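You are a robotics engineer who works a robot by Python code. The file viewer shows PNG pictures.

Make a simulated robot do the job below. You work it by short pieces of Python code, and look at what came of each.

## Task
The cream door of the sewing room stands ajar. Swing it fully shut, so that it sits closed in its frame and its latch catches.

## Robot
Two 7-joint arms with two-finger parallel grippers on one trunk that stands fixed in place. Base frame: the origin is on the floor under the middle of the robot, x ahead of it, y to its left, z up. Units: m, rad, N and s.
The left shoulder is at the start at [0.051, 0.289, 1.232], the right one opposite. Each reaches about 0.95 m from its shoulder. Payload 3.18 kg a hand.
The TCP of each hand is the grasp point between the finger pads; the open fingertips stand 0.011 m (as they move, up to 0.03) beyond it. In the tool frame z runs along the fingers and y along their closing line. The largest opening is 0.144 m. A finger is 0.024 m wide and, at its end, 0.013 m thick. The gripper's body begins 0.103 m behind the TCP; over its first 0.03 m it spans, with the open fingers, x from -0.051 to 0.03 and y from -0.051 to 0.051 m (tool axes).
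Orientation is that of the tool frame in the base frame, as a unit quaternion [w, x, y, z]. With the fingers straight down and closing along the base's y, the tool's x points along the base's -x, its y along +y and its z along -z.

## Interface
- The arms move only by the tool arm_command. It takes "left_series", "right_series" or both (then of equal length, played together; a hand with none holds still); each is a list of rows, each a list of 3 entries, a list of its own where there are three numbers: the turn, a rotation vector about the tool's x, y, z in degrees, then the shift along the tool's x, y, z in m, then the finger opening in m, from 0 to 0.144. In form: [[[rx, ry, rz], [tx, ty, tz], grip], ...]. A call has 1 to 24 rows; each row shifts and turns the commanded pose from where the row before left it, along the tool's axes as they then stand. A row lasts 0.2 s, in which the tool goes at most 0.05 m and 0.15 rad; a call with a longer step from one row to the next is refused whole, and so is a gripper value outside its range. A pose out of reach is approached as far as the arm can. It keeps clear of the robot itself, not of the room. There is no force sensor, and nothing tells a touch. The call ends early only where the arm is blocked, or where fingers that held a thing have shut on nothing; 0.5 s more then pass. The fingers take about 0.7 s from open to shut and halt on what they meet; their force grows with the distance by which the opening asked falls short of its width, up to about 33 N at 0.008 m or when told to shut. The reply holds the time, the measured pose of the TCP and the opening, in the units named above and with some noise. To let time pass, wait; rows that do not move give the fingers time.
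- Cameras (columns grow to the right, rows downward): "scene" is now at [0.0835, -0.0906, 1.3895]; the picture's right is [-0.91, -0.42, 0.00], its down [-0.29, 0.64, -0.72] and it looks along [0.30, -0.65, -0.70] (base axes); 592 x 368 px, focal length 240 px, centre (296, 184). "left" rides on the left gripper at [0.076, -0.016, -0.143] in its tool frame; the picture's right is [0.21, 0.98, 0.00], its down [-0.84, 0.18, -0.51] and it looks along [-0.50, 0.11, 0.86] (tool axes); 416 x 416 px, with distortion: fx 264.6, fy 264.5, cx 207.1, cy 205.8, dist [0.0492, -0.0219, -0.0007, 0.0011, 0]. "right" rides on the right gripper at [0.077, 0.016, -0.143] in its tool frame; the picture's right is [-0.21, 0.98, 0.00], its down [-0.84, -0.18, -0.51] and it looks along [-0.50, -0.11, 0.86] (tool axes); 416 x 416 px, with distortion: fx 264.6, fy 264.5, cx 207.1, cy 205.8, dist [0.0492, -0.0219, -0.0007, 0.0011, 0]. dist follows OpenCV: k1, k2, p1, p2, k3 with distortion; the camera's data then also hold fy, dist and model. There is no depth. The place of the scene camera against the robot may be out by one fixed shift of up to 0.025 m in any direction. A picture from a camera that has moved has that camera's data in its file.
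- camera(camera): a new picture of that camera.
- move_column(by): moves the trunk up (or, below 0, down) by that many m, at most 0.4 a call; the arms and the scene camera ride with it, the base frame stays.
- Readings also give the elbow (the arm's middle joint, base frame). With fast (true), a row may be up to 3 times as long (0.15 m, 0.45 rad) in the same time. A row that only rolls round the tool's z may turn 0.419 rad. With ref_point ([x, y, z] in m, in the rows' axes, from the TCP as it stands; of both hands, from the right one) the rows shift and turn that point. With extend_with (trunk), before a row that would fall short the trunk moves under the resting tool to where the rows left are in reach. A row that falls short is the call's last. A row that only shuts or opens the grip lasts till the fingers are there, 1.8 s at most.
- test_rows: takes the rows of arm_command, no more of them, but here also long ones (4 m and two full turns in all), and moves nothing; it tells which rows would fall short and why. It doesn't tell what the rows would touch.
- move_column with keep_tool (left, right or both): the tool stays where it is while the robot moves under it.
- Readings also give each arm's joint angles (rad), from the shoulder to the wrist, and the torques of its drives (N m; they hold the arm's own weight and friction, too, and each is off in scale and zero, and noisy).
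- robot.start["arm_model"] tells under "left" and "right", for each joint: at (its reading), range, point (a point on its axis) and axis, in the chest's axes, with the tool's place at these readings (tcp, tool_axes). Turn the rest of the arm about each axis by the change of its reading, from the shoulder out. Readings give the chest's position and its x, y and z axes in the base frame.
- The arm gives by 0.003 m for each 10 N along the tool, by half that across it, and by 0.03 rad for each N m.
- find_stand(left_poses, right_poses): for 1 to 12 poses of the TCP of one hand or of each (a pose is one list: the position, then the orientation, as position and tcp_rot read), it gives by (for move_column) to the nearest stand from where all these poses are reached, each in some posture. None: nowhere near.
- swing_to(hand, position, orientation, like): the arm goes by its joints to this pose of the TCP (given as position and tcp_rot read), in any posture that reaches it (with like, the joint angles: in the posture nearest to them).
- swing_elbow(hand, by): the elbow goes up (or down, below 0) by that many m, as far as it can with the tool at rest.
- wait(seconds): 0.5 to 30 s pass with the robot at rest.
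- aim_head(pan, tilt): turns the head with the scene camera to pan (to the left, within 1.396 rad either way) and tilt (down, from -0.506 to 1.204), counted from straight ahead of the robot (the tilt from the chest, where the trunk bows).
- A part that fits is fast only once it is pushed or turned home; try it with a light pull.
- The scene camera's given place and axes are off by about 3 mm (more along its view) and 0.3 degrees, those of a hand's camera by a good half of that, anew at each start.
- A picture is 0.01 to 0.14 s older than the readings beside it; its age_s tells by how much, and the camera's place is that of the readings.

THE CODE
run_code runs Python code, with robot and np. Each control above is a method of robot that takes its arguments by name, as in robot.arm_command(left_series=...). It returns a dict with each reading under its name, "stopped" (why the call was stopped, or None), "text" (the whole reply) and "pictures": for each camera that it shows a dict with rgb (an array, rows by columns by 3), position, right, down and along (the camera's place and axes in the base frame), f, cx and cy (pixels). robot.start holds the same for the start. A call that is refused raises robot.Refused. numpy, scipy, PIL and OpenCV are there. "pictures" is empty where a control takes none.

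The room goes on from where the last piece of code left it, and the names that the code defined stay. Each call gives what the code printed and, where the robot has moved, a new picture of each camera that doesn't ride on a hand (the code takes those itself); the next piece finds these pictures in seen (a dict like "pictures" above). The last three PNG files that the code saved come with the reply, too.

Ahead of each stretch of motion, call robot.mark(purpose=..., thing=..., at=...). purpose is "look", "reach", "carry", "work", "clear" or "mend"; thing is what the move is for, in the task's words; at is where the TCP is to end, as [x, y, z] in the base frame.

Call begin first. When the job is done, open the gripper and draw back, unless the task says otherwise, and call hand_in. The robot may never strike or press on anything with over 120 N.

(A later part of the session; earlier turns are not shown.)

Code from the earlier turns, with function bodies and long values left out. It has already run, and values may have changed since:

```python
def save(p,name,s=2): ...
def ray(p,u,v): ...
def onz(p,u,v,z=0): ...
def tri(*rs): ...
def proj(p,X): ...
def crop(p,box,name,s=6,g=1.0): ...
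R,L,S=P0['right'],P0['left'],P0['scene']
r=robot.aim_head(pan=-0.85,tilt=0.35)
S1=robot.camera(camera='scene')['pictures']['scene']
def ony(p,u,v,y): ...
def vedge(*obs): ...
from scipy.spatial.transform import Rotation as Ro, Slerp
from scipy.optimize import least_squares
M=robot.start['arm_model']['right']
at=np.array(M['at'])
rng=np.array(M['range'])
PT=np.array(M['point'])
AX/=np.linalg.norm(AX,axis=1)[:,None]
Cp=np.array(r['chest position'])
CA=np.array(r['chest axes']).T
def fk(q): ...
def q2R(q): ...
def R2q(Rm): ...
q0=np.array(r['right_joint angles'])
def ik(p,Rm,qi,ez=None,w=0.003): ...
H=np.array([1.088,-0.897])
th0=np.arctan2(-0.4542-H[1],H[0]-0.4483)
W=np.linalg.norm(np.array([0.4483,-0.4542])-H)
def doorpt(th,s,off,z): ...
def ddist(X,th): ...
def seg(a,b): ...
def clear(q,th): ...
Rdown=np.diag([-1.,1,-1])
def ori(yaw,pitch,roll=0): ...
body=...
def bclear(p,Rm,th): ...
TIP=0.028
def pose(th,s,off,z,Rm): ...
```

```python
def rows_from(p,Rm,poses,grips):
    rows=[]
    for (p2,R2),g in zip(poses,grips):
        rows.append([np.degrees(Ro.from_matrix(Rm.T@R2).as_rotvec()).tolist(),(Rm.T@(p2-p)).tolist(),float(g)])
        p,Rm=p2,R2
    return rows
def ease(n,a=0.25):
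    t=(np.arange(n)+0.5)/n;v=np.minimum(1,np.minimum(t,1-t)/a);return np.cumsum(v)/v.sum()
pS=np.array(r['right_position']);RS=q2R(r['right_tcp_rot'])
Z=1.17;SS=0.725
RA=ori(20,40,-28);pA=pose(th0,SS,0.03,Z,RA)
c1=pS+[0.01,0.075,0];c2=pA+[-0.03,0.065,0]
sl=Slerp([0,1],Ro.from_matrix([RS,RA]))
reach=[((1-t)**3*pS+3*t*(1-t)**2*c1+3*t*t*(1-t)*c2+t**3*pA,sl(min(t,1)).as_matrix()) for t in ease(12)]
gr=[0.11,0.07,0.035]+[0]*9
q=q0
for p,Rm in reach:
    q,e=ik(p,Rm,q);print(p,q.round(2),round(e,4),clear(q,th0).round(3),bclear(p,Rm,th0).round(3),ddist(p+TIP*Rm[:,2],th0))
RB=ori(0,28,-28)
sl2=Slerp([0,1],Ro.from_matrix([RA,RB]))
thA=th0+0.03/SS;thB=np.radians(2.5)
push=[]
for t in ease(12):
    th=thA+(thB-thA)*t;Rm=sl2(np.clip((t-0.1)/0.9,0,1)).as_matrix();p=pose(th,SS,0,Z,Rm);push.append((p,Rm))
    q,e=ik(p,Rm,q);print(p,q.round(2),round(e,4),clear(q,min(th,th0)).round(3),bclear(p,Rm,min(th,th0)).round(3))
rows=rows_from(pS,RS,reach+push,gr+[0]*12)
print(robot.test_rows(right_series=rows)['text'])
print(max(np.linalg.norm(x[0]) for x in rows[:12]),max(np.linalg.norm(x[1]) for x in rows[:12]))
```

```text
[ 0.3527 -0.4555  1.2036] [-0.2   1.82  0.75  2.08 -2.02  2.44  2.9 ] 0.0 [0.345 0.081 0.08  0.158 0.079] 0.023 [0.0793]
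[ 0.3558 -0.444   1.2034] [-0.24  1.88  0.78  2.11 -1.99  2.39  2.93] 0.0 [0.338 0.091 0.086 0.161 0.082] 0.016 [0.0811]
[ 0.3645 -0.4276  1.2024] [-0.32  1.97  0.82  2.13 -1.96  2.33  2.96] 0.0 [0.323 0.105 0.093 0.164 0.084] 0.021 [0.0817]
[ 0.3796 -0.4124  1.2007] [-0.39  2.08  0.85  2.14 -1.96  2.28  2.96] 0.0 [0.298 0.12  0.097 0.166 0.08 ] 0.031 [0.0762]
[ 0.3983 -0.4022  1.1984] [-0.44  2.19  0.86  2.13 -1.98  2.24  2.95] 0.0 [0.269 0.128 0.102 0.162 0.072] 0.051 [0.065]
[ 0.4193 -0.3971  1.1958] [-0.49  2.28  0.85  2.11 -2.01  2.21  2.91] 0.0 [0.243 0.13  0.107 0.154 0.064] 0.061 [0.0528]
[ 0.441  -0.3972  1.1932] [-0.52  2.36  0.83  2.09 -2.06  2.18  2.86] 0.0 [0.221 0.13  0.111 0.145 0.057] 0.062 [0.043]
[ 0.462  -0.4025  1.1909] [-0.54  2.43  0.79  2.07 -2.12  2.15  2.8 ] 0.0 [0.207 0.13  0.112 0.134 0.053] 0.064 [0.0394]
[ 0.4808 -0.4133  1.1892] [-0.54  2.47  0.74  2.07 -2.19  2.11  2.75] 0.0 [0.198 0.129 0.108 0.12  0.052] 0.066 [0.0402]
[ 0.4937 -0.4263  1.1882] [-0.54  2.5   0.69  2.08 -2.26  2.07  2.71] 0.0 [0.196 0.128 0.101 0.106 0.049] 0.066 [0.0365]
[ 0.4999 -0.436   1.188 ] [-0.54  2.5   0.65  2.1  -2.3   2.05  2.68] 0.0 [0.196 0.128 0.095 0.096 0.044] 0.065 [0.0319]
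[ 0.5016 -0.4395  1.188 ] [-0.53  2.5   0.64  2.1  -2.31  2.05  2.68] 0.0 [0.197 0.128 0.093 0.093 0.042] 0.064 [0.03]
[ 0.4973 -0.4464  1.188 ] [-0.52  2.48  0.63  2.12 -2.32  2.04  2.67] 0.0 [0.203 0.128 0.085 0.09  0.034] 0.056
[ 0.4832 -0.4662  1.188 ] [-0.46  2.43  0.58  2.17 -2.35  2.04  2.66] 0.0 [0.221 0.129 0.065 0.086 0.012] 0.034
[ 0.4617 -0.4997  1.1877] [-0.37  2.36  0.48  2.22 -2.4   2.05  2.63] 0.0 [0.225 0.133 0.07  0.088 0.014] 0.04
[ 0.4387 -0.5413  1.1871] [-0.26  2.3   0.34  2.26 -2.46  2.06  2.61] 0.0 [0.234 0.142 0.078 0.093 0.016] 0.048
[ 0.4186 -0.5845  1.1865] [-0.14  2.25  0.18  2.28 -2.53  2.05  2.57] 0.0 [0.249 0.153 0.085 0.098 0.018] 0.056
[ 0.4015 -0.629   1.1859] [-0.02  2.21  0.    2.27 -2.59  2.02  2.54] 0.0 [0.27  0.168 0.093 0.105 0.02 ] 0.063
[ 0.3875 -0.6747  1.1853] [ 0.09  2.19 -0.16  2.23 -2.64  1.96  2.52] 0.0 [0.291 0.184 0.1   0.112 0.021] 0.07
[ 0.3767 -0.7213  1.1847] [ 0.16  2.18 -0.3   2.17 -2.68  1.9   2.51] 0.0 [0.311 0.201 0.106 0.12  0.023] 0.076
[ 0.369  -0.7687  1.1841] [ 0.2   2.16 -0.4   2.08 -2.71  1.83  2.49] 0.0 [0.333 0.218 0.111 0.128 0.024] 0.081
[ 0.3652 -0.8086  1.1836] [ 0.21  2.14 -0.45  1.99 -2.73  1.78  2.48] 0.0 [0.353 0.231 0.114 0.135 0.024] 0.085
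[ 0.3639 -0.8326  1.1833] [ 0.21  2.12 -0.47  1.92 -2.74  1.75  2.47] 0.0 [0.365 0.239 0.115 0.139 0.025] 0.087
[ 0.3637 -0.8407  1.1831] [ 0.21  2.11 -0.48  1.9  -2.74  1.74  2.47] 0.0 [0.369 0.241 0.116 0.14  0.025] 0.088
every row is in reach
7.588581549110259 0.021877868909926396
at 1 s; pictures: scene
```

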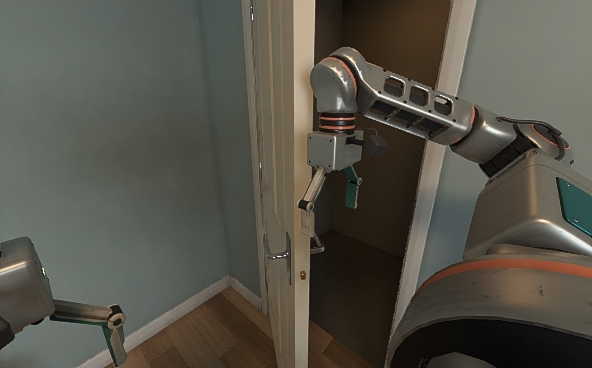

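```python
c1=pS+[-0.03,0.085,0];c2=pA+[-0.04,0.07,0]
N=13
ts=ease(N);tr=np.r_[0,0,ease(N-2,0.2)]
reach=[((1-t)**3*pS+3*t*(1-t)**2*c1+3*t*t*(1-t)*c2+t**3*pA,sl(min(u,1)).as_matrix()) for t,u in zip(ts,tr)]
gr=[0.10,0.06,0.025]+[0]*(N-3)
q=q0;mins=[]
for p,Rm in reach:
    q,e=ik(p,Rm,q);mins.append(bclear(p,Rm,th0));print(p,q.round(2),round(e,4),clear(q,th0).round(3),bclear(p,Rm,th0).round(3),ddist(p+TIP*Rm[:,2],th0))
rows=rows_from(pS,RS,reach,gr)
t=robot.test_rows(right_series=rows)['text'];print(t,max(np.linalg.norm(x[0]) for x in rows))
if 'every row is in reach' in t and min(mins)>0.023:
    robot.mark(purpose="reach",thing="cream door",at=pA.tolist())
    r=robot.arm_command(right_series=rows);print(r['text'])
    R2=robot.camera(camera='right')['pictures']['right'];save(R2,'right.png')
    L2=robot.camera(camera='left')['pictures']['left'];save(L2,'left.png')
```

```text
[ 0.3507 -0.4556  1.2036] [-0.19  1.81  0.75  2.08 -2.02  2.45  2.91] 0.0 [0.347 0.081 0.081 0.159 0.081] 0.025 [0.0812]
[ 0.3483 -0.4445  1.2034] [-0.21  1.82  0.77  2.11 -1.98  2.42  2.96] 0.0 [0.344 0.088 0.088 0.165 0.088] 0.028 [0.0882]
[ 0.3487 -0.4283  1.2027] [-0.36  1.84  0.93  2.13 -1.99  2.43  3.  ] 0.0001 [0.334 0.1   0.098 0.172 0.097] 0.027 [0.0963]
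[ 0.3564 -0.4116  1.2013] [-0.54  1.9   1.11  2.15 -2.03  2.46  3.  ] 0.0001 [0.312 0.112 0.105 0.177 0.1  ] 0.033 [0.0984]
[ 0.3707 -0.3998  1.1993] [-0.58  2.01  1.1   2.15 -2.05  2.43  2.98] 0.0 [0.288 0.123 0.108 0.177 0.095] 0.038 [0.0916]
[ 0.3898 -0.393   1.197 ] [-0.6   2.11  1.08  2.14 -2.09  2.4   2.94] 0.0 [0.262 0.124 0.109 0.171 0.085] 0.054 [0.0786]
[ 0.4119 -0.3911  1.1946] [-0.62  2.2   1.04  2.11 -2.13  2.38  2.88] 0.0 [0.237 0.121 0.11  0.161 0.073] 0.063 [0.0631]
[ 0.4354 -0.394   1.1923] [-0.63  2.28  0.99  2.08 -2.19  2.35  2.81] 0.0 [0.216 0.118 0.11  0.148 0.062] 0.062 [0.0483]
[ 0.4584 -0.4018  1.1903] [-0.64  2.34  0.93  2.06 -2.25  2.31  2.74] 0.0 [0.201 0.115 0.109 0.134 0.053] 0.06 [0.0394]
[ 0.4794 -0.4143  1.1888] [-0.63  2.39  0.87  2.05 -2.32  2.27  2.67] 0.0 [0.192 0.113 0.105 0.117 0.05 ] 0.06 [0.0388]
[ 0.4929 -0.4272  1.1882] [-0.62  2.42  0.81  2.07 -2.38  2.23  2.62] 0.0 [0.189 0.115 0.099 0.104 0.048] 0.063 [0.0354]
[ 0.4997 -0.4363  1.188 ] [-0.61  2.43  0.77  2.09 -2.44  2.21  2.59] 0.0 [0.189 0.117 0.095 0.096 0.044] 0.064 [0.0316]
[ 0.5016 -0.4395  1.188 ] [-0.61  2.43  0.75  2.1  -2.45  2.2   2.58] 0.0 [0.189 0.117 0.093 0.093 0.042] 0.064 [0.03]
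every row is in reach 7.745047148060986
time: 4.5
left_position: [0.4184, -0.0133, 1.1362]
left_tcp_rot: [0.0, -0.001, 1.0, 0.0]
left_opening: 0.144
left_joint angles: [1.847, 0.168, -1.431, 1.737, -1.995, 2.105, -2.253]
left_joint torques: [21.67, 2.42, 10.02, -2.21, 0.12, -0.09, -0.03]
left_elbow: [0.4016, 0.3192, 1.3345]
right_position: [0.5019, -0.439, 1.1859]
right_tcp_rot: [-0.03, -0.368, 0.828, -0.421]
right_opening: 0.0001
right_joint angles: [-0.6, 2.445, 0.726, 2.098, -2.428, 2.161, 2.606]
right_joint torques: [12.56, 9.62, 6.51, -6.2, -1.13, -0.22, 0.07]
right_elbow: [0.237, -0.505, 1.4589]
right joints allow a turn about the tool's z of: [0.698, -5.76]
trunk travel left (down, up): [-0.312, 0.058]
chest position: [0.0319, -0.0007, 1.2323]
chest axes: [[1.0, 0.0, -0.0058], [0.0, 1.0, 0.0001], [0.0058, -0.0001, 1.0]]
head pan, tilt: [-0.85, 0.351]
at 4 s; pictures: scene, right.png, left.png
```

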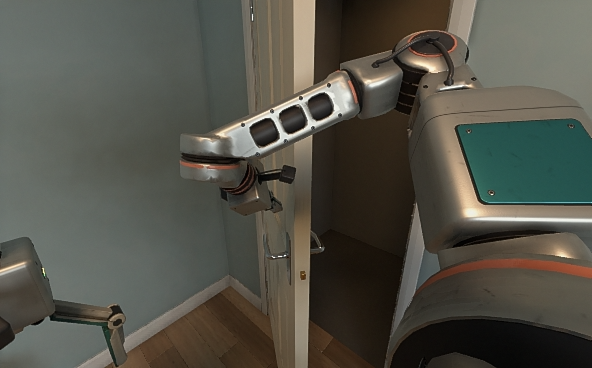

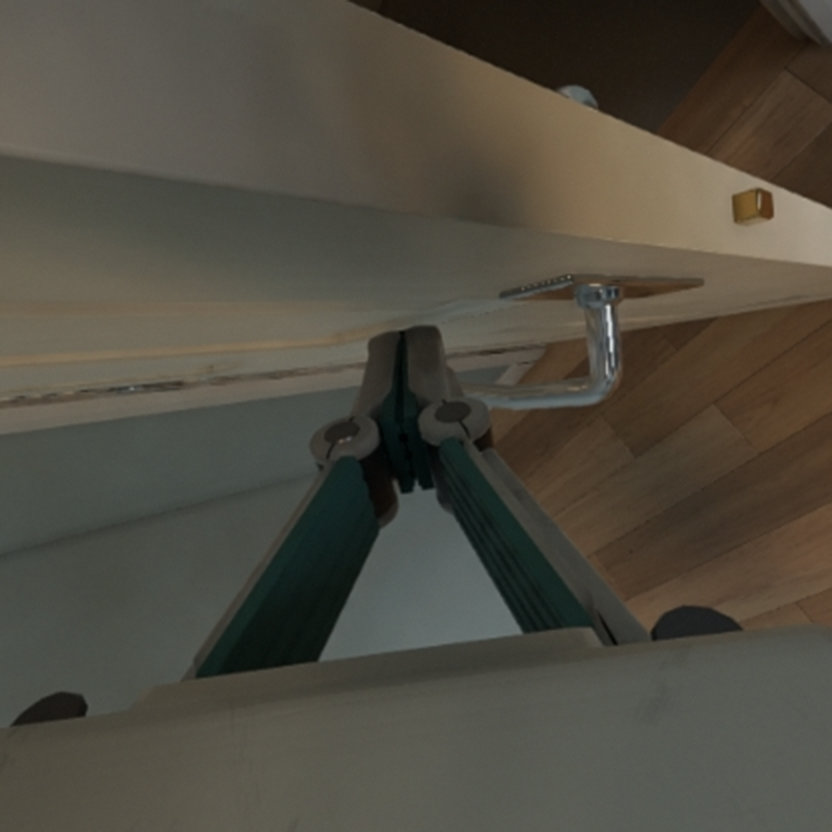

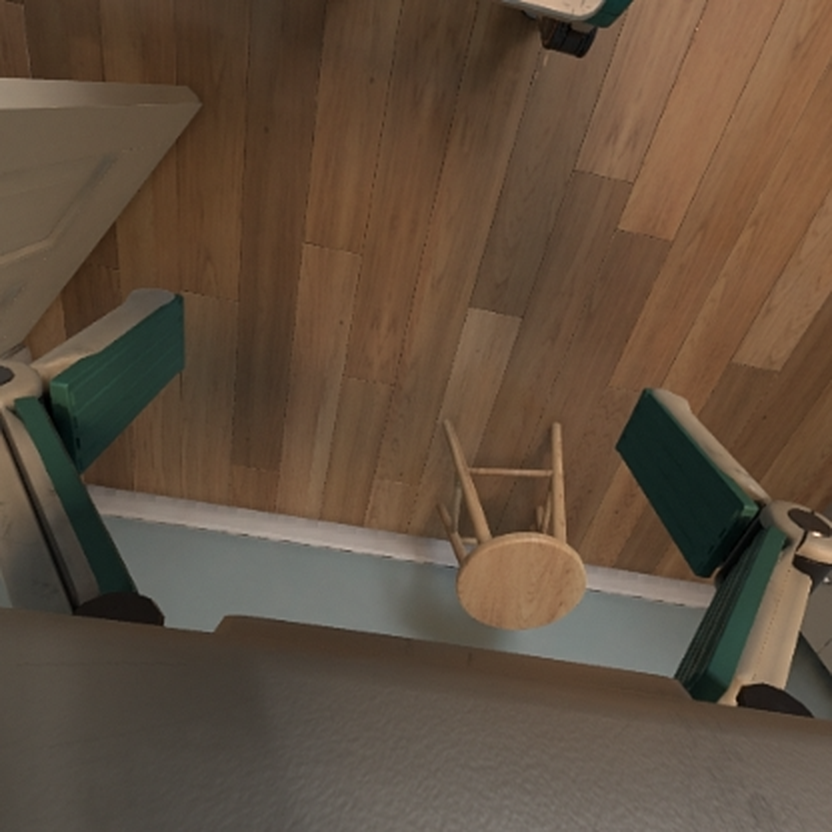

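```python
p=np.array(r['right_position']);Rm=q2R(r['right_tcp_rot'])
o,d=ray(R2,405/2,327/2);o=Rm.T@(o-p);d=Rm.T@d
for x in [0.012,0.009]: print('tip',o+d*(x-o[0])/d[0])
print('room-side edge',vedge((R,60+720/4,40+1100/4),(R,60+655/4,40+530/4),(S1,880/3,100/3),(S1,885/3,1000/3),(L,5,108/2),(L,50,106/2),(R2,2,152/2),(R2,200,212/2),(R2,410,265/2)))
print('far-side edge',vedge((R,60+523/4,40+1130/4),(R,60+555/4,40+560/4),(S1,944/3,100/3),(S1,925/3,1000/3),(L,5,79/2),(L,50,82/2),(R2,175,1),(R2,410,203/2)))
print('latch',tri(ray(R,427/2,357/2),ray(R2,752/2,206/2),ray(S1,909/3,826/3)))
print('handle elbow near',tri(ray(R2,606/2,388/2),ray(R,60+728/4,40+795/4),ray(S,120+372/5,725/5),ray(S1,806/3,771/3)))
print('jamb foot',onz(R2,800/2,38/2),onz(R2,760/2,3/2))
crop(R2,(240,0,416,220),'a.png',6,0.7)
# jacobian for force estimate
def jac(q):
    p0=fk(q)[0];return np.array([(fk(q+1e-5*np.eye(7)[i])[0]-p0)/1e-5 for i in range(7)]).T
```

```text
tip [ 0.012  -0.0007  0.028 ]
tip [ 0.009  -0.0015  0.0358]
room-side edge (array([ 0.4489, -0.4541]), array([ 0.0004, -0.0022,  0.0018,  0.0037, -0.0006, -0.0015, -0.0007,
       -0.001 , -0.0007]))
far-side edge (array([ 0.4266, -0.4873]), array([-0.0016, -0.001 ,  0.0016,  0.0034, -0.0021, -0.0014, -0.0005,
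        0.0006]))
latch (array([ 0.4294, -0.4656,  1.0119]), [np.float64(0.0008927621249412939), np.float64(0.0027268062115333195), np.float64(0.0021189426105532707)])
handle elbow near (array([ 0.5257, -0.4411,  1.0341]), [np.float64(0.0017719173598555167), np.float64(0.0028201883295711303), np.float64(0.001665199799111343), np.float64(0.0003001831144889873)])
jamb foot [ 0.3133 -0.9499  0.    ] [ 0.3062 -1.0614 -0.    ]
at 4 s; pictures: a.png
```

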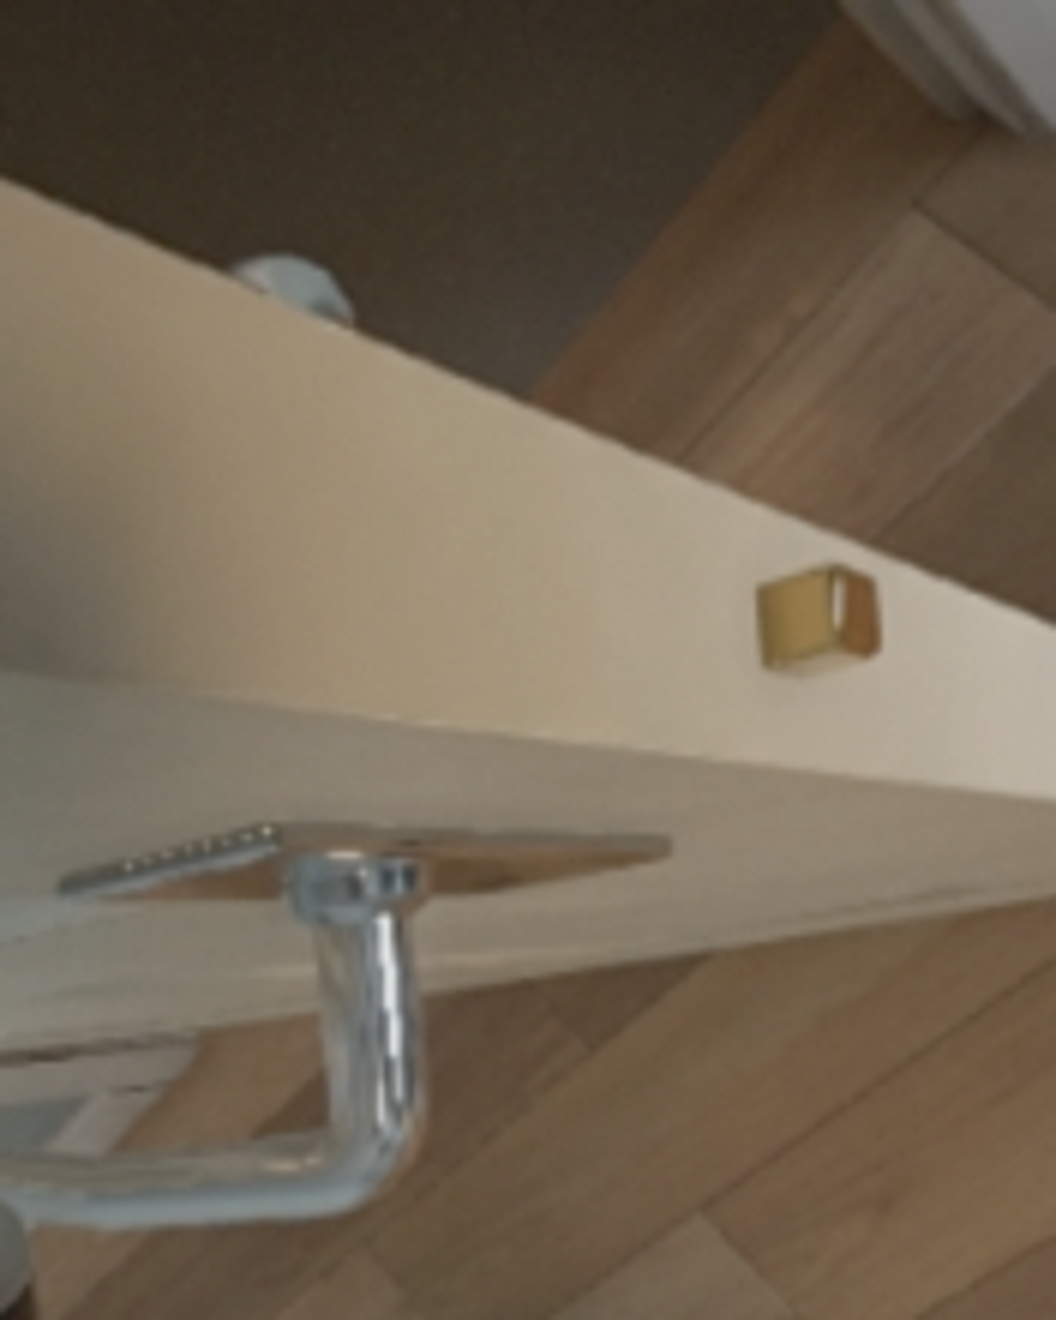

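```python
thB=np.radians(4.2)
n=22;tt=(np.arange(n)+0.5)/n;v=np.minimum(1,np.minimum(tt/0.38,(1-tt)/0.32));cs=np.cumsum(v)/v.sum()
push=[]
for t in cs:
    th=thA+(thB-thA)*t;Rm=sl2(np.clip((t-0.05)/0.95,0,1)).as_matrix();push.append((pose(th,SS,0,Z,Rm),Rm))
rows=rows_from(pA,RA,push,[0]*n)
t=robot.test_rows(right_series=rows)['text'];print(t,[round(np.linalg.norm(x[1]),3) for x in rows])
if 'every row is in reach' in t:
    robot.mark(purpose="work",thing="cream door",at=push[-1][0].tolist())
    r=robot.arm_command(right_series=rows);print(r['text']);print(push[-1][0],R2q(RB))
    r3=r
    R3=robot.camera(camera='right')['pictures']['right'];crop(R3,(0,0,416,416),'right.png',3,0.7)
    L3=robot.camera(camera='left')['pictures']['left'];save(L3,'left.png')
```

```text
every row is in reach [np.float64(0.002), np.float64(0.005), np.float64(0.009), np.float64(0.012), np.float64(0.015), np.float64(0.019), np.float64(0.022), np.float64(0.026), np.float64(0.028), np.float64(0.029), np.float64(0.029), np.float64(0.029), np.float64(0.029), np.float64(0.029), np.float64(0.029), np.float64(0.026), np.float64(0.022), np.float64(0.018), np.float64(0.014), np.float64(0.01), np.float64(0.006), np.float64(0.002)]
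time: 9.2
left_position: [0.4182, -0.0133, 1.1364]
left_tcp_rot: [0.0, -0.001, 1.0, 0.0]
left_opening: 0.144
left_joint angles: [1.848, 0.168, -1.431, 1.737, -1.995, 2.107, -2.255]
left_joint torques: [21.15, 1.68, 10.17, -2.77, 0.01, -0.13, -0.07]
left_elbow: [0.4016, 0.3192, 1.3345]
right_position: [0.3667, -0.8194, 1.1822]
right_tcp_rot: [-0.126, -0.209, 0.832, -0.499]
right_opening: 0.0001
right_joint angles: [0.152, 2.155, -0.442, 1.946, -2.71, 1.752, 2.52]
right_joint torques: [5.55, 28.58, 7.52, -6.52, -1.37, -0.39, 0.03]
right_elbow: [0.053, -0.6002, 1.4236]
right joints allow a turn about the tool's z of: [0.524, -5.934]
trunk travel left (down, up): [-0.312, 0.058]
chest position: [0.0318, -0.0007, 1.232]
chest axes: [[1.0, 0.0, -0.0058], [0.0, 1.0, 0.0], [0.0058, 0.0, 1.0]]
head pan, tilt: [-0.85, 0.351]
[ 0.3649 -0.8192  1.1831] [np.float64(-0.12459898738824397), np.float64(-0.2073675382319054), np.float64(0.8317057685747915), np.float64(-0.49973924295464206)]
at 9 s; pictures: scene, right.png, left.png
```

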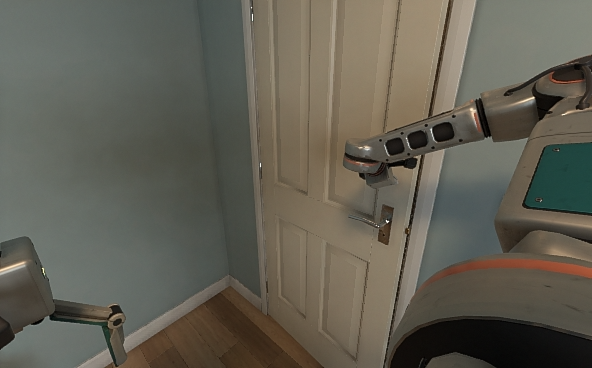

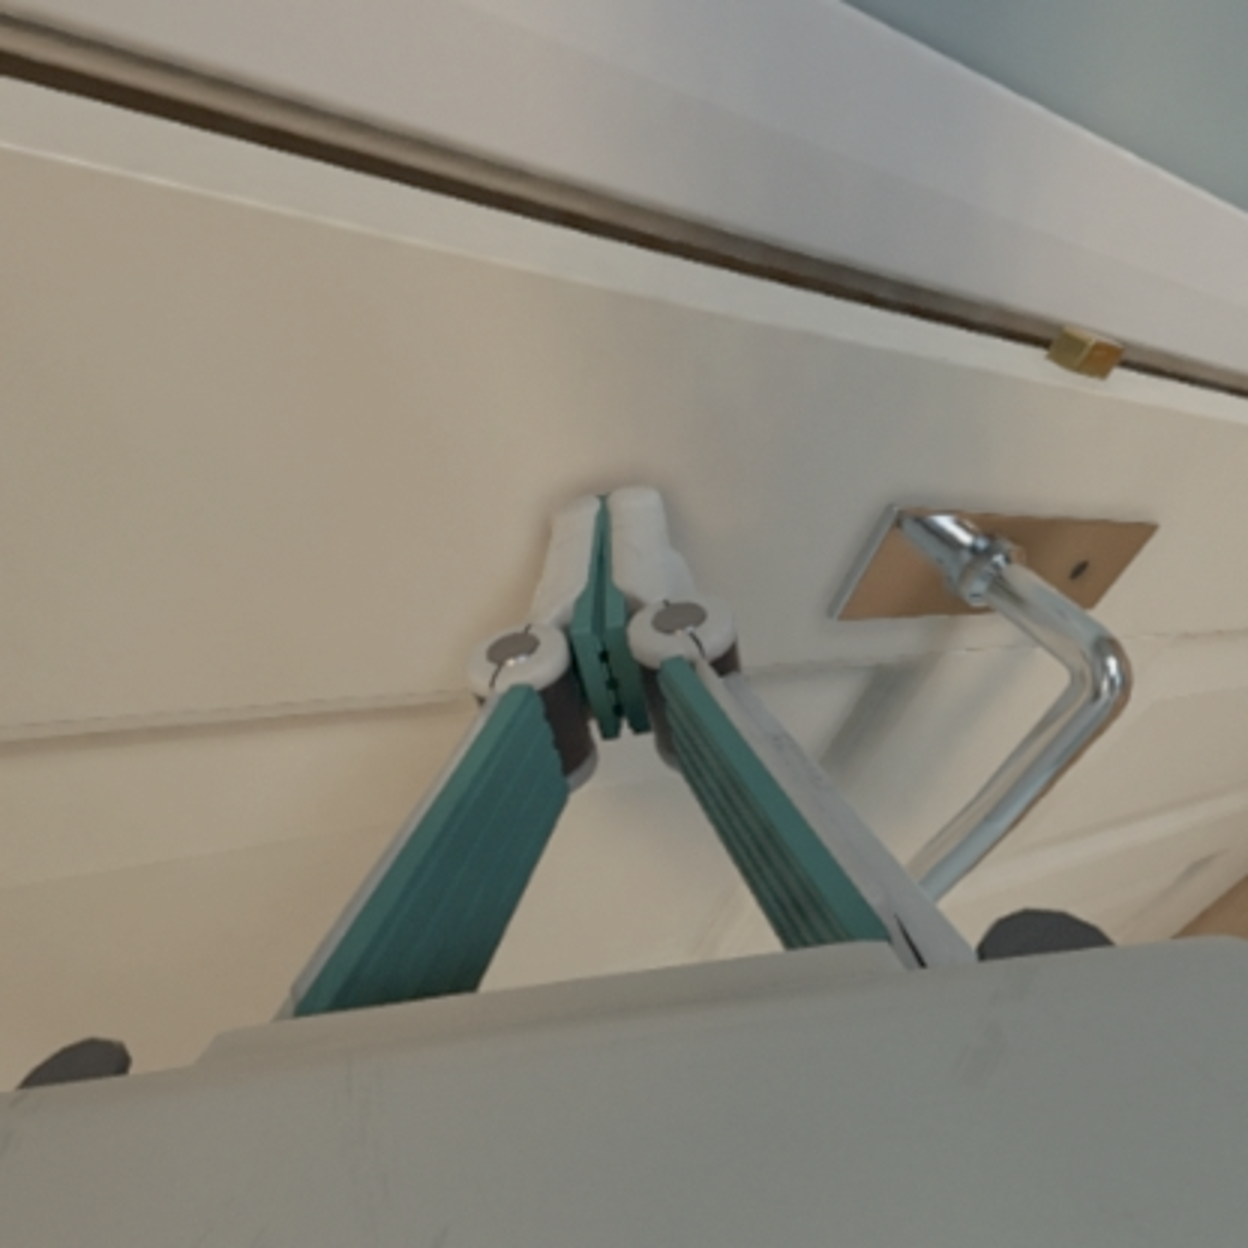

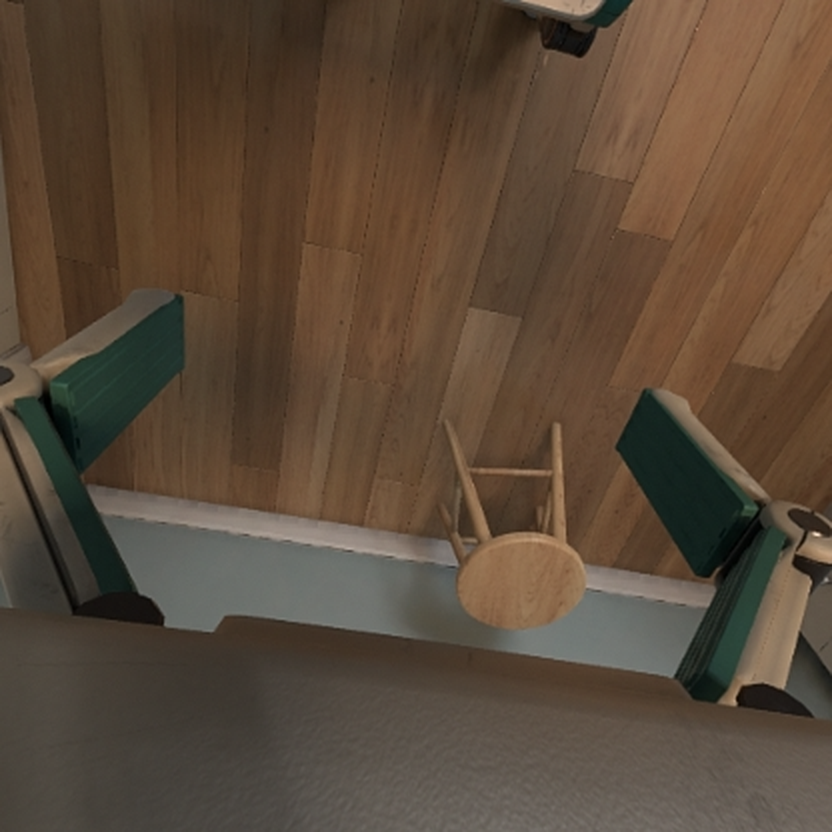

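```python
def px(u,v,s=3): return (u+.5)/s-.5,(v+.5)/s-.5
print(R3['position'])
print('handle elbow',onz(R3,*px(1105,675),1.034),'latch',onz(R3,*px(1086,352),1.012))
def onx(p,u,v,x):
    o,d=ray(p,u,v); return o+d*(x-o[0])/d[0]
for nme,uvs in dict(front=[(5,146),(600,285),(1240,425)],back=[(5,77),(600,235),(1240,396)],arch_in=[(5,14),(600,200)],arch_out=[(845,2),(1240,208)]).items():
    for uv in uvs:
        o,d=ray(R3,*px(*uv));print(nme,'dx/dy',-d[0]/d[1],ony(R3,*px(*uv),-0.85),ony(R3,*px(*uv),-0.89))
print('arch out',vedge((R3,*px(845,2)),(R3,*px(1240,208)),(S1,*px(1425,10)),(S1,*px(1336,440)),(R,60+5/4,40+132/4),(R,60+150/4,40+104/4)))
print('arch in',vedge((R3,*px(5,14)),(R3,*px(600,200)),(S1,*px(1357,10)),(S1,*px(1279,440)),(R,60+5/4,40+212/4),(R,60+200/4,40+152/4)))
S3=robot.camera(camera='scene')['pictures']['scene']
crop(S3,(320,130,480,300),'a.png',6,0.8)
crop(R,(0,30,130,130),'b.png',9,0.8)
T=[]
for i in range(8):
    T.append(robot.camera(camera='right').get('right_joint torques'))
print(T)
```

```text
[ 0.2913 -0.7038  1.2683]
handle elbow [ 0.3771 -0.7904  1.034 ] latch [ 0.3051 -0.8584  1.012 ]
front dx/dy 0.16031822751648675 [ 0.3147 -0.85    1.2786] [ 0.3212 -0.89    1.2814]
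front dx/dy 0.15978379529292555 [ 0.3147 -0.85    1.1876] [ 0.3211 -0.89    1.1655]
front dx/dy 0.16446096865672383 [ 0.3153 -0.85    0.9107] [ 0.3219 -0.89    0.8128]
back dx/dy 0.1054372244950304 [ 0.3067 -0.85    1.278 ] [ 0.3109 -0.89    1.2806]
back dx/dy 0.10198254142219321 [ 0.3062 -0.85    1.1902] [ 0.3103 -0.89    1.1688]
back dx/dy 0.09951296753601614 [ 0.3058 -0.85    0.9247] [ 0.3098 -0.89    0.8307]
arch_in dx/dy 0.05838299006806972 [ 0.2998 -0.85    1.2774] [ 0.3022 -0.89    1.2799]
arch_in dx/dy 0.06407397198029 [ 0.3007 -0.85    1.1919] [ 0.3032 -0.89    1.171 ]
arch_out dx/dy -0.21754692998442787 [ 0.2595 -0.85    1.1531] [ 0.2508 -0.89    1.1216]
arch_out dx/dy -0.22019604525290298 [ 0.2591 -0.85    0.9943] [ 0.2503 -0.89    0.9193]
arch out (array([ 0.2506, -0.8884]), array([-0.0006, -0.0001, -0.0012,  0.0008, -0.0009,  0.002 ]))
arch in (array([ 0.3024, -0.8991]), array([-0.0003, -0.0014, -0.0008,  0.0009,  0.0006,  0.001 ]))
[None, None, None, None, None, None, None, None]
at 9 s; pictures: a.png, b.png
```

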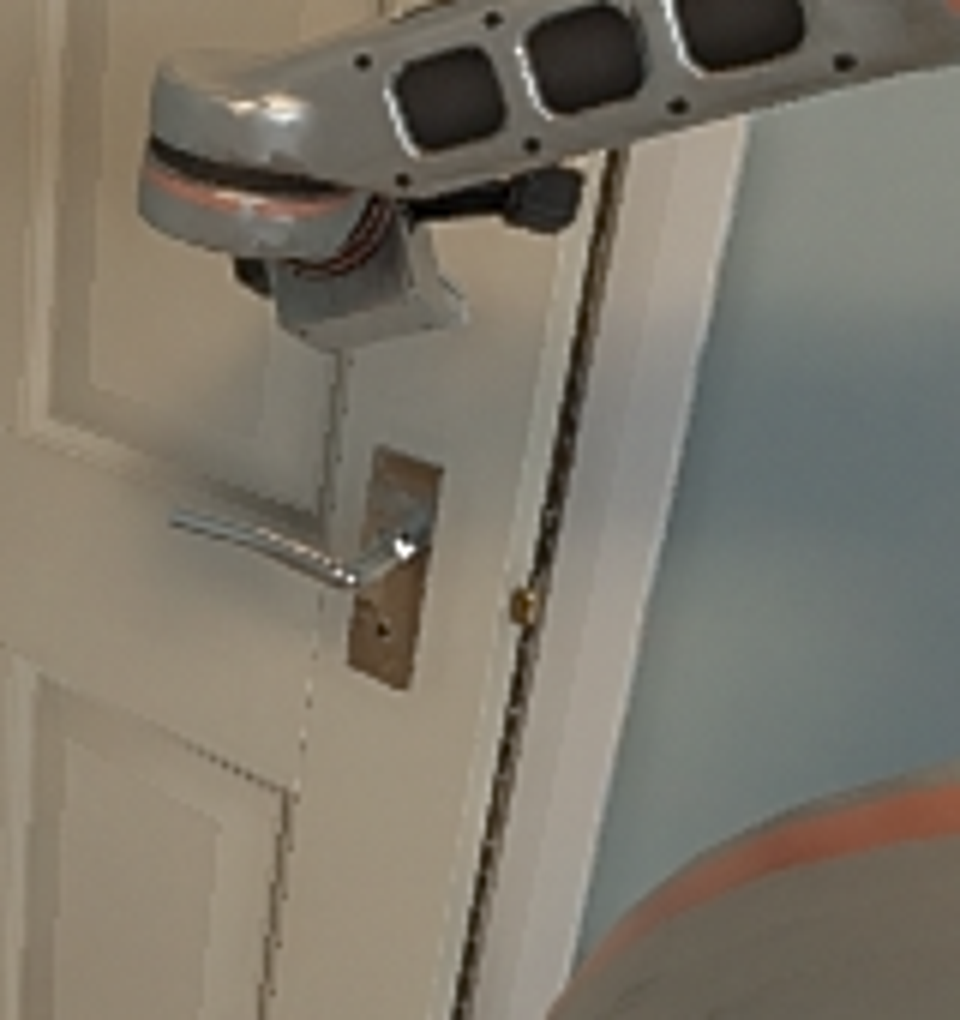

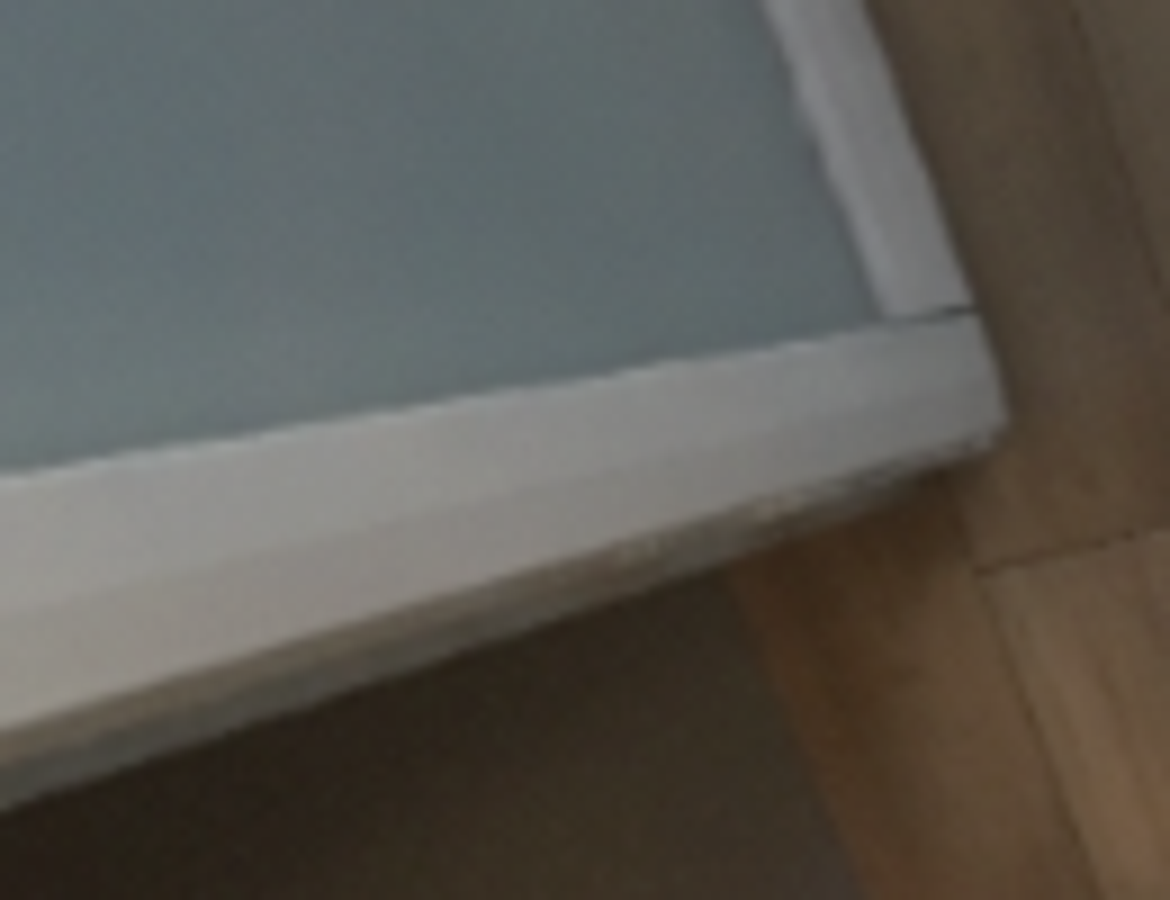

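```python
pB=push[-1][0];pC=pB+[-0.002,-0.060,0]
home=[(pB+(pC-pB)*t,RB) for t in np.cumsum([4,9,11,11,9,7,5,3,1])/60]
rows=rows_from(pB,RB,home,[0]*len(home))
robot.mark(purpose="work",thing="cream door",at=pC.tolist())
r=robot.arm_command(right_series=rows);print(r['text']);print(pC);r4=r
R4=robot.camera(camera='right')['pictures']['right'];crop(R4,(0,0,416,416),'right.png',3,0.7)
J=jac(np.array(r['right_joint angles']));print(J)
dT=np.array(r['right_joint torques'])-r3['right_joint torques'];print(dT,np.linalg.lstsq(J.T,dT,rcond=None)[0])
```

```text
time: 11.3
left_position: [0.4191, -0.0103, 1.1356]
left_tcp_rot: [0.0, 0.0, 1.0, -0.002]
left_opening: 0.144
left_joint angles: [1.848, 0.168, -1.431, 1.737, -1.995, 2.107, -2.255]
left_joint torques: [21.21, 2.09, 10.14, -2.77, 0.11, -0.05, -0.02]
left_elbow: [0.4016, 0.3192, 1.3345]
right_position: [0.365, -0.8607, 1.184]
right_tcp_rot: [-0.126, -0.21, 0.835, -0.493]
right_opening: 0.0001
right_joint angles: [0.19, 2.103, -0.489, 1.815, -2.695, 1.655, 2.456]
right_joint torques: [6.53, 39.22, 3.73, -19.2, -8.35, -1.58, -0.04]
right_elbow: [0.0463, -0.6078, 1.4063]
right joints allow a turn about the tool's z of: [0.698, -5.934]
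trunk travel left (down, up): [-0.312, 0.058]
chest position: [0.0315, 0.0036, 1.2318]
chest axes: [[1.0, 0.0, -0.006], [0.0, 1.0, -0.0037], [0.006, 0.0037, 1.0]]
head pan, tilt: [-0.85, 0.351]
[ 0.3629 -0.8792  1.1831]
[[ 0.0514 -0.1055  0.3318  0.1119 -0.0741 -0.2133 -0.0001]
 [ 0.     -0.108   0.1519  0.3383  0.1138  0.0205 -0.    ]
 [ 0.3142  0.5667  0.3242 -0.225  -0.2058 -0.0363  0.    ]]
[  0.98  10.64  -3.79 -12.68  -6.98  -1.19  -0.07] [ -3.4149 -33.6605   9.4854]
at 11 s; pictures: scene, right.png
```

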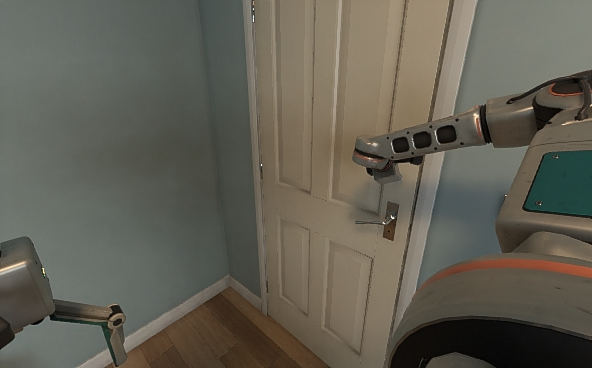

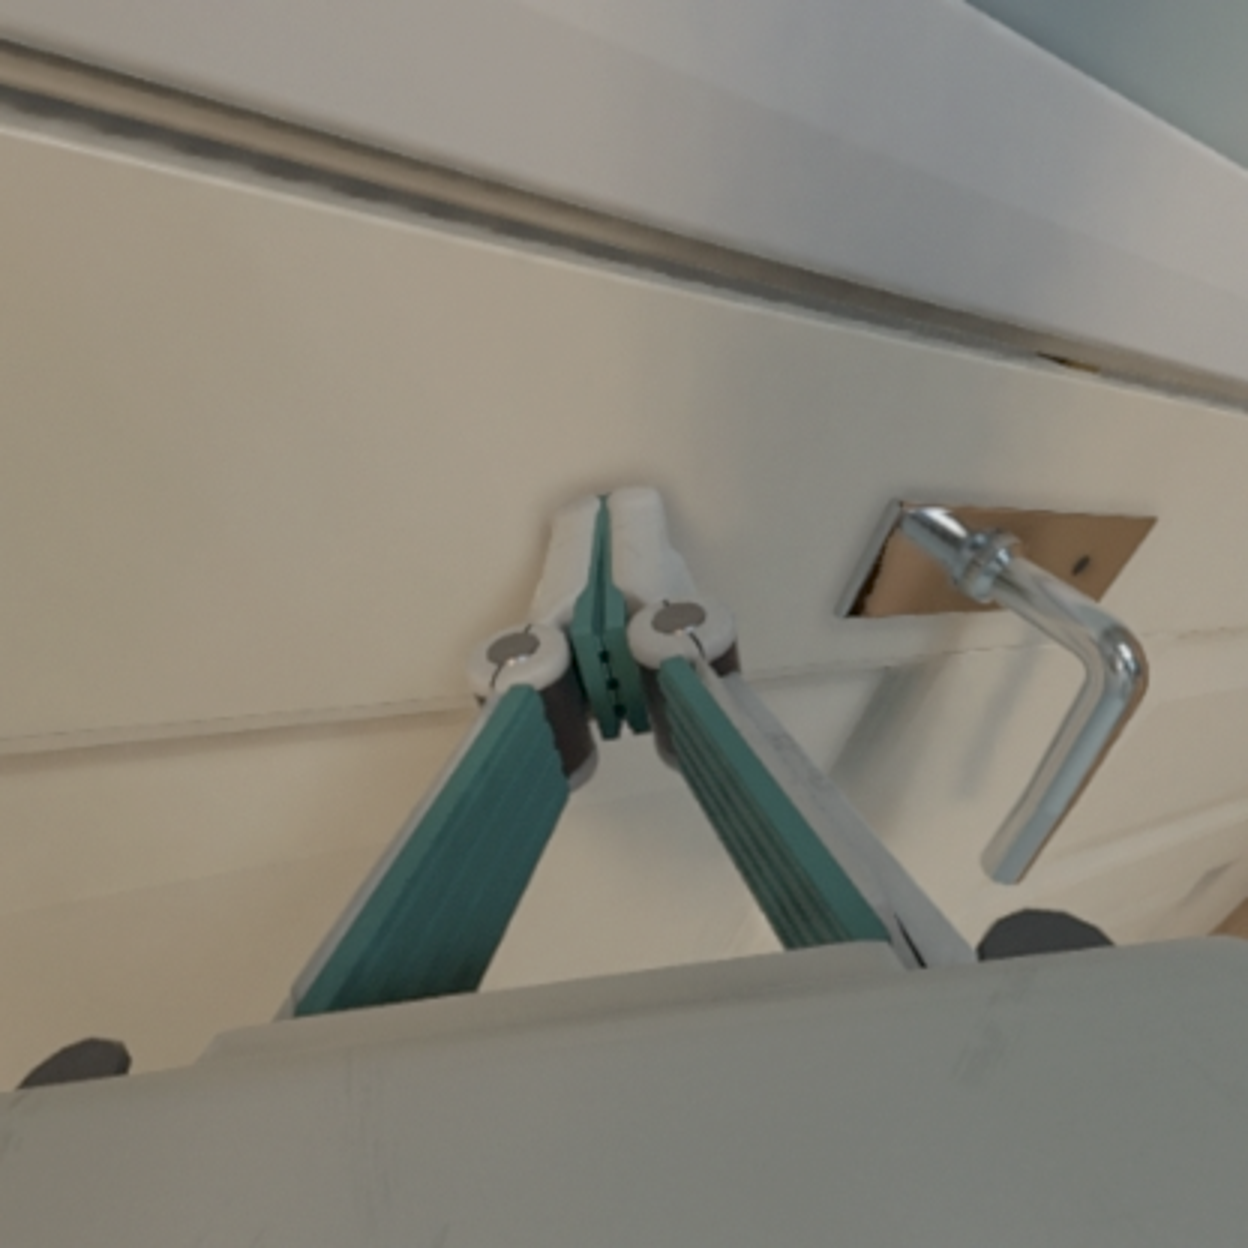

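```python
e=onz(R4,*px(1122,668),1.034);print('elbow',e)
tip=ony(R4,*px(1000,870),e[1]-0.002);print(tip,np.degrees(np.arctan2(e[2]-tip[2],tip[0]-e[0])),np.linalg.norm(tip-e))
R4b=robot.camera(camera='right')['pictures']['right']
crop(R4b,(316,90,416,160),'a.png',12,0.7)
S4=robot.camera(camera='scene')['pictures']['scene']
crop(S4,(320,130,480,300),'b.png',6,0.8)
crop(R4b,(0,0,416,416),'right.png',3,0.7)
```

```text
elbow [ 0.3728 -0.8291  1.034 ]
[ 0.4657 -0.8311  1.0086] 15.288283082096548 0.09632476908598829
at 11 s; pictures: a.png, b.png, right.png
```

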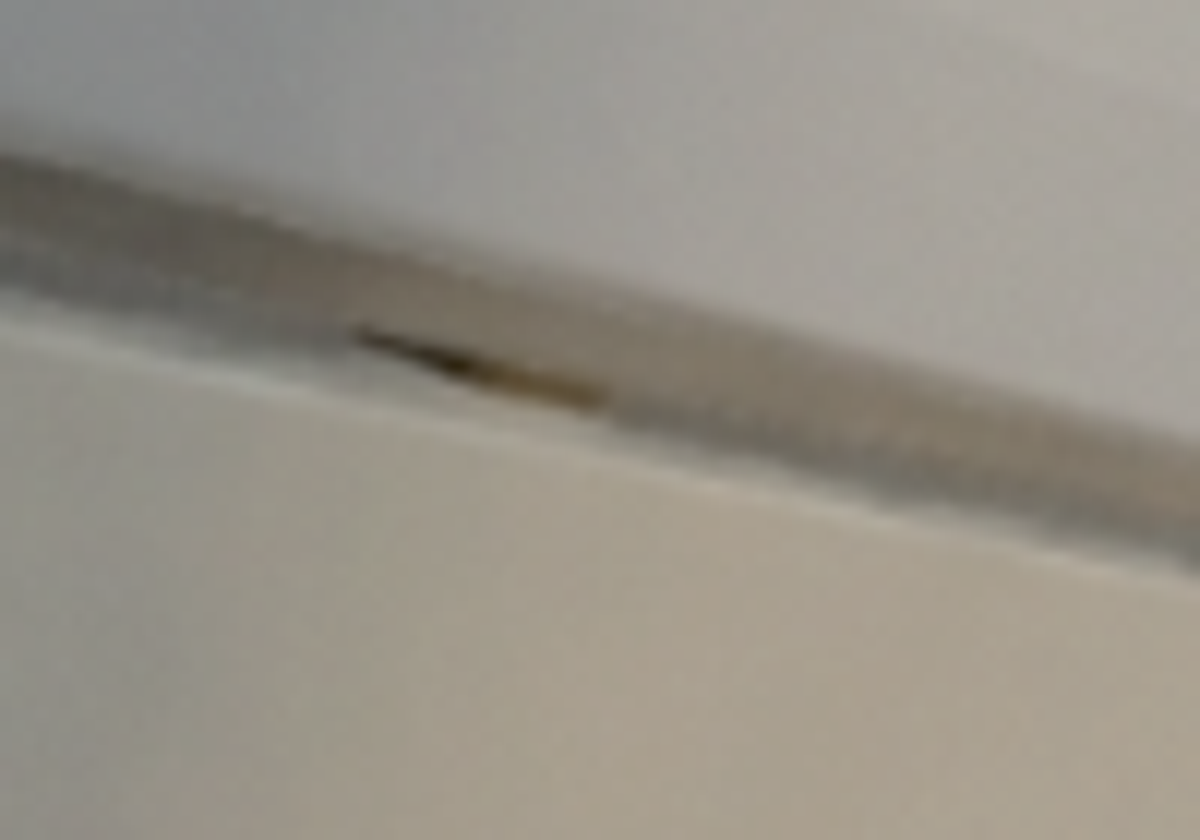

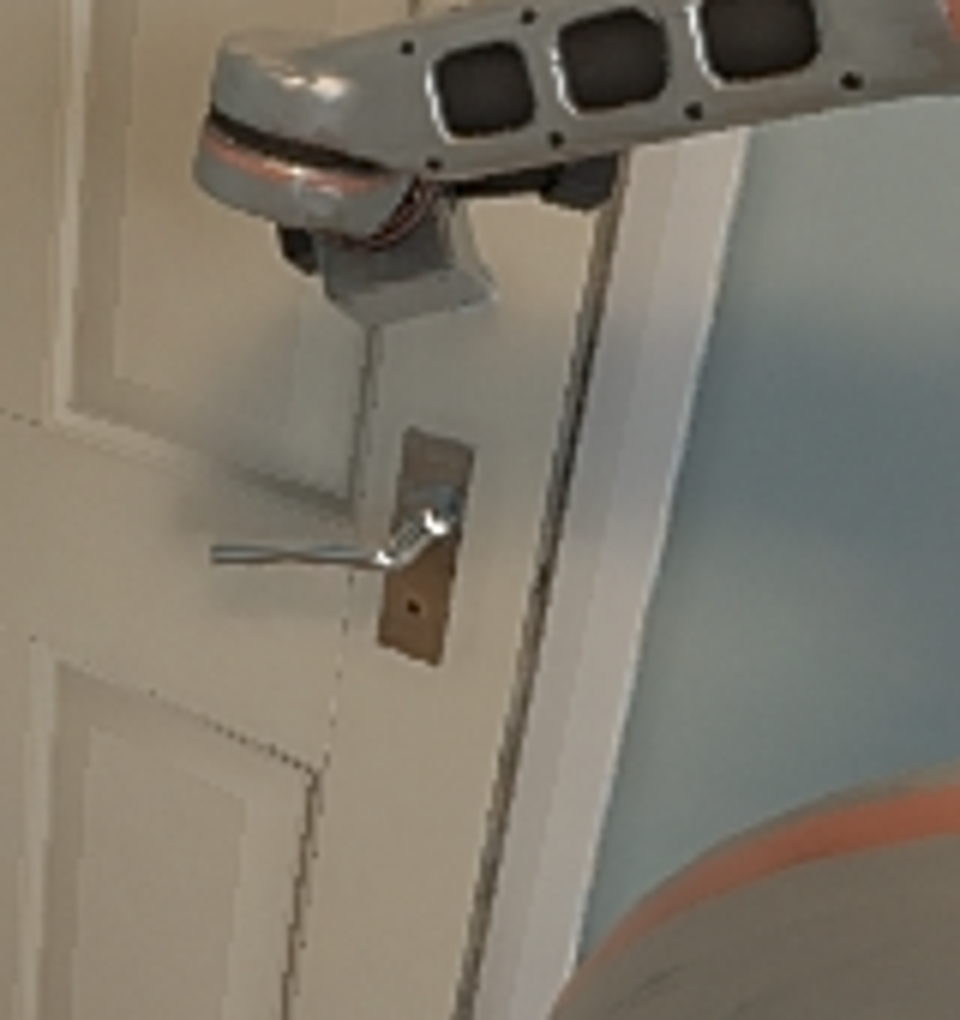

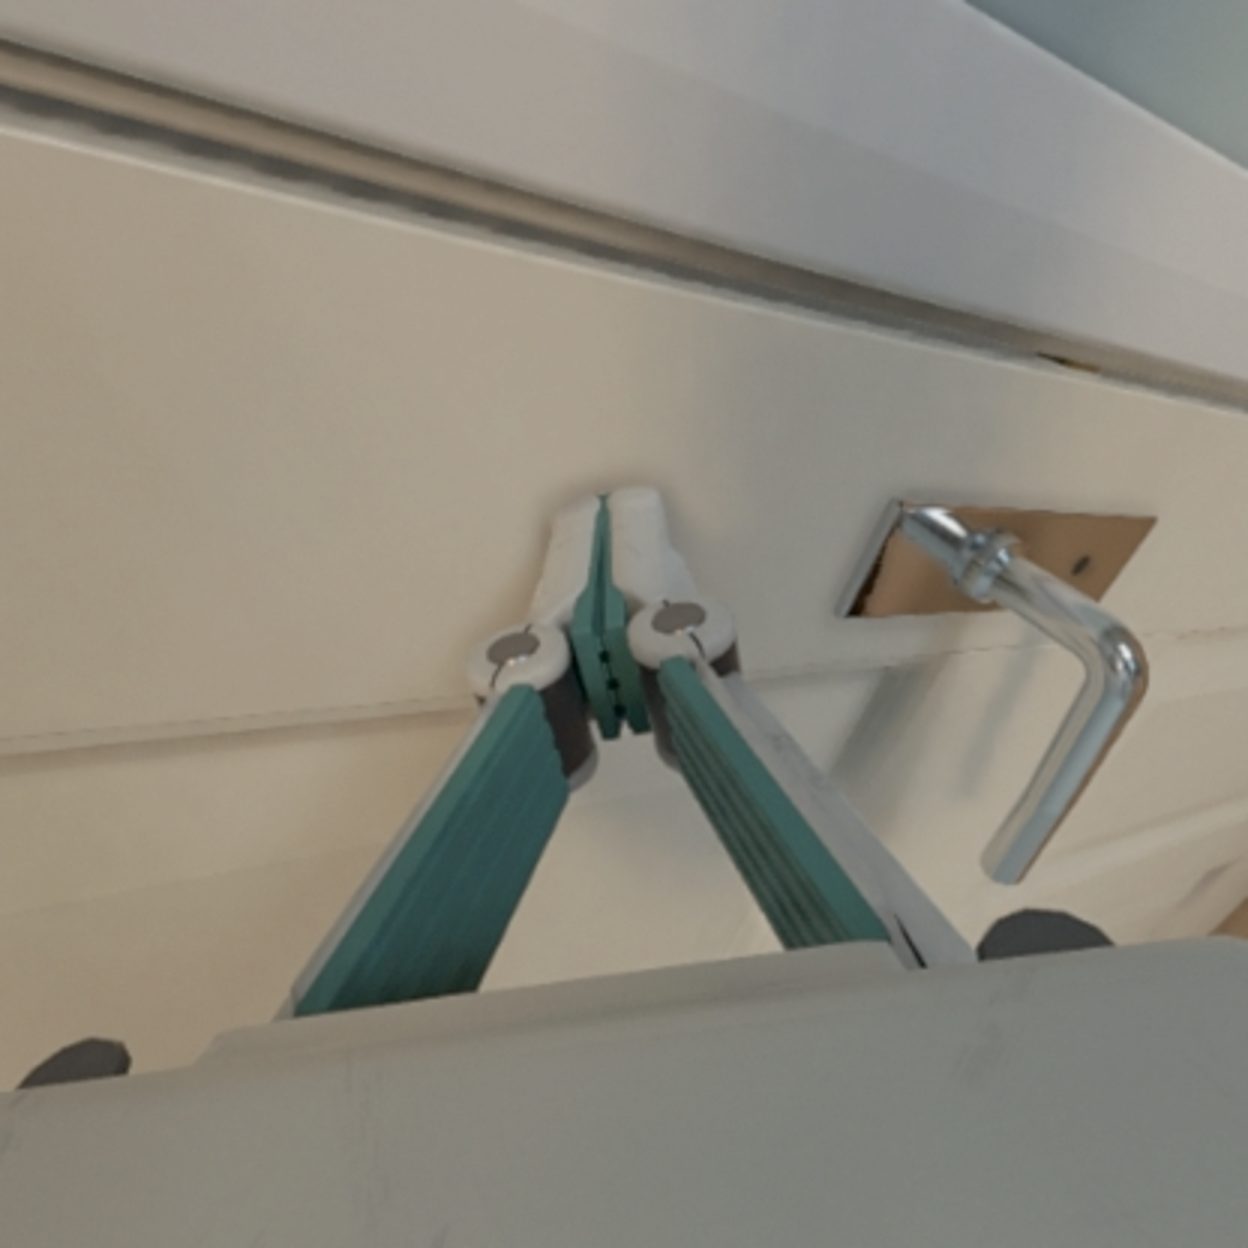

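```python
pD=pC+[0,-0.012,0]
home=[(pC+(pD-pC)*t,RB) for t in np.cumsum([3,4,3,2])/12]
rows=rows_from(pC,RB,home,[0]*len(home))
robot.mark(purpose="work",thing="cream door",at=pD.tolist())
r=robot.arm_command(right_series=rows);print(r['text']);print(pD);r5=r
R5=robot.camera(camera='right')['pictures']['right'];crop(R5,(0,0,416,416),'right.png',3,0.7)
J=jac(np.array(r['right_joint angles']))
dT=np.array(r['right_joint torques'])-r3['right_joint torques'];print(dT,np.linalg.lstsq(J.T,dT,rcond=None)[0])
```

```text
time: 12.4
left_position: [0.4195, -0.0107, 1.1356]
left_tcp_rot: [0.0, 0.0, 1.0, -0.002]
left_opening: 0.144
left_joint angles: [1.847, 0.168, -1.431, 1.737, -1.995, 2.107, -2.255]
left_joint torques: [21.47, 1.7, 9.7, -2.05, 0.11, -0.14, -0.01]
left_elbow: [0.4016, 0.3192, 1.3345]
right_position: [0.3648, -0.8737, 1.1839]
right_tcp_rot: [-0.126, -0.207, 0.835, -0.494]
right_opening: 0.0001
right_joint angles: [0.187, 2.087, -0.489, 1.775, -2.695, 1.635, 2.44]
right_joint torques: [6.74, 38.55, 4.44, -18.7, -8.39, -2.88, -0.12]
right_elbow: [0.0436, -0.6121, 1.4009]
right joints allow a turn about the tool's z of: [0.698, -5.934]
trunk travel left (down, up): [-0.312, 0.058]
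chest position: [0.031, 0.0036, 1.2318]
chest axes: [[1.0, 0.0, -0.0055], [0.0, 1.0, -0.0037], [0.0055, 0.0037, 1.0]]
head pan, tilt: [-0.85, 0.351]
[ 0.3629 -0.8912  1.1831]
[  1.19   9.97  -3.08 -12.18  -7.02  -2.49  -0.15] [  0.4475 -34.4236   8.5881]
at 12 s; pictures: scene, right.png
```

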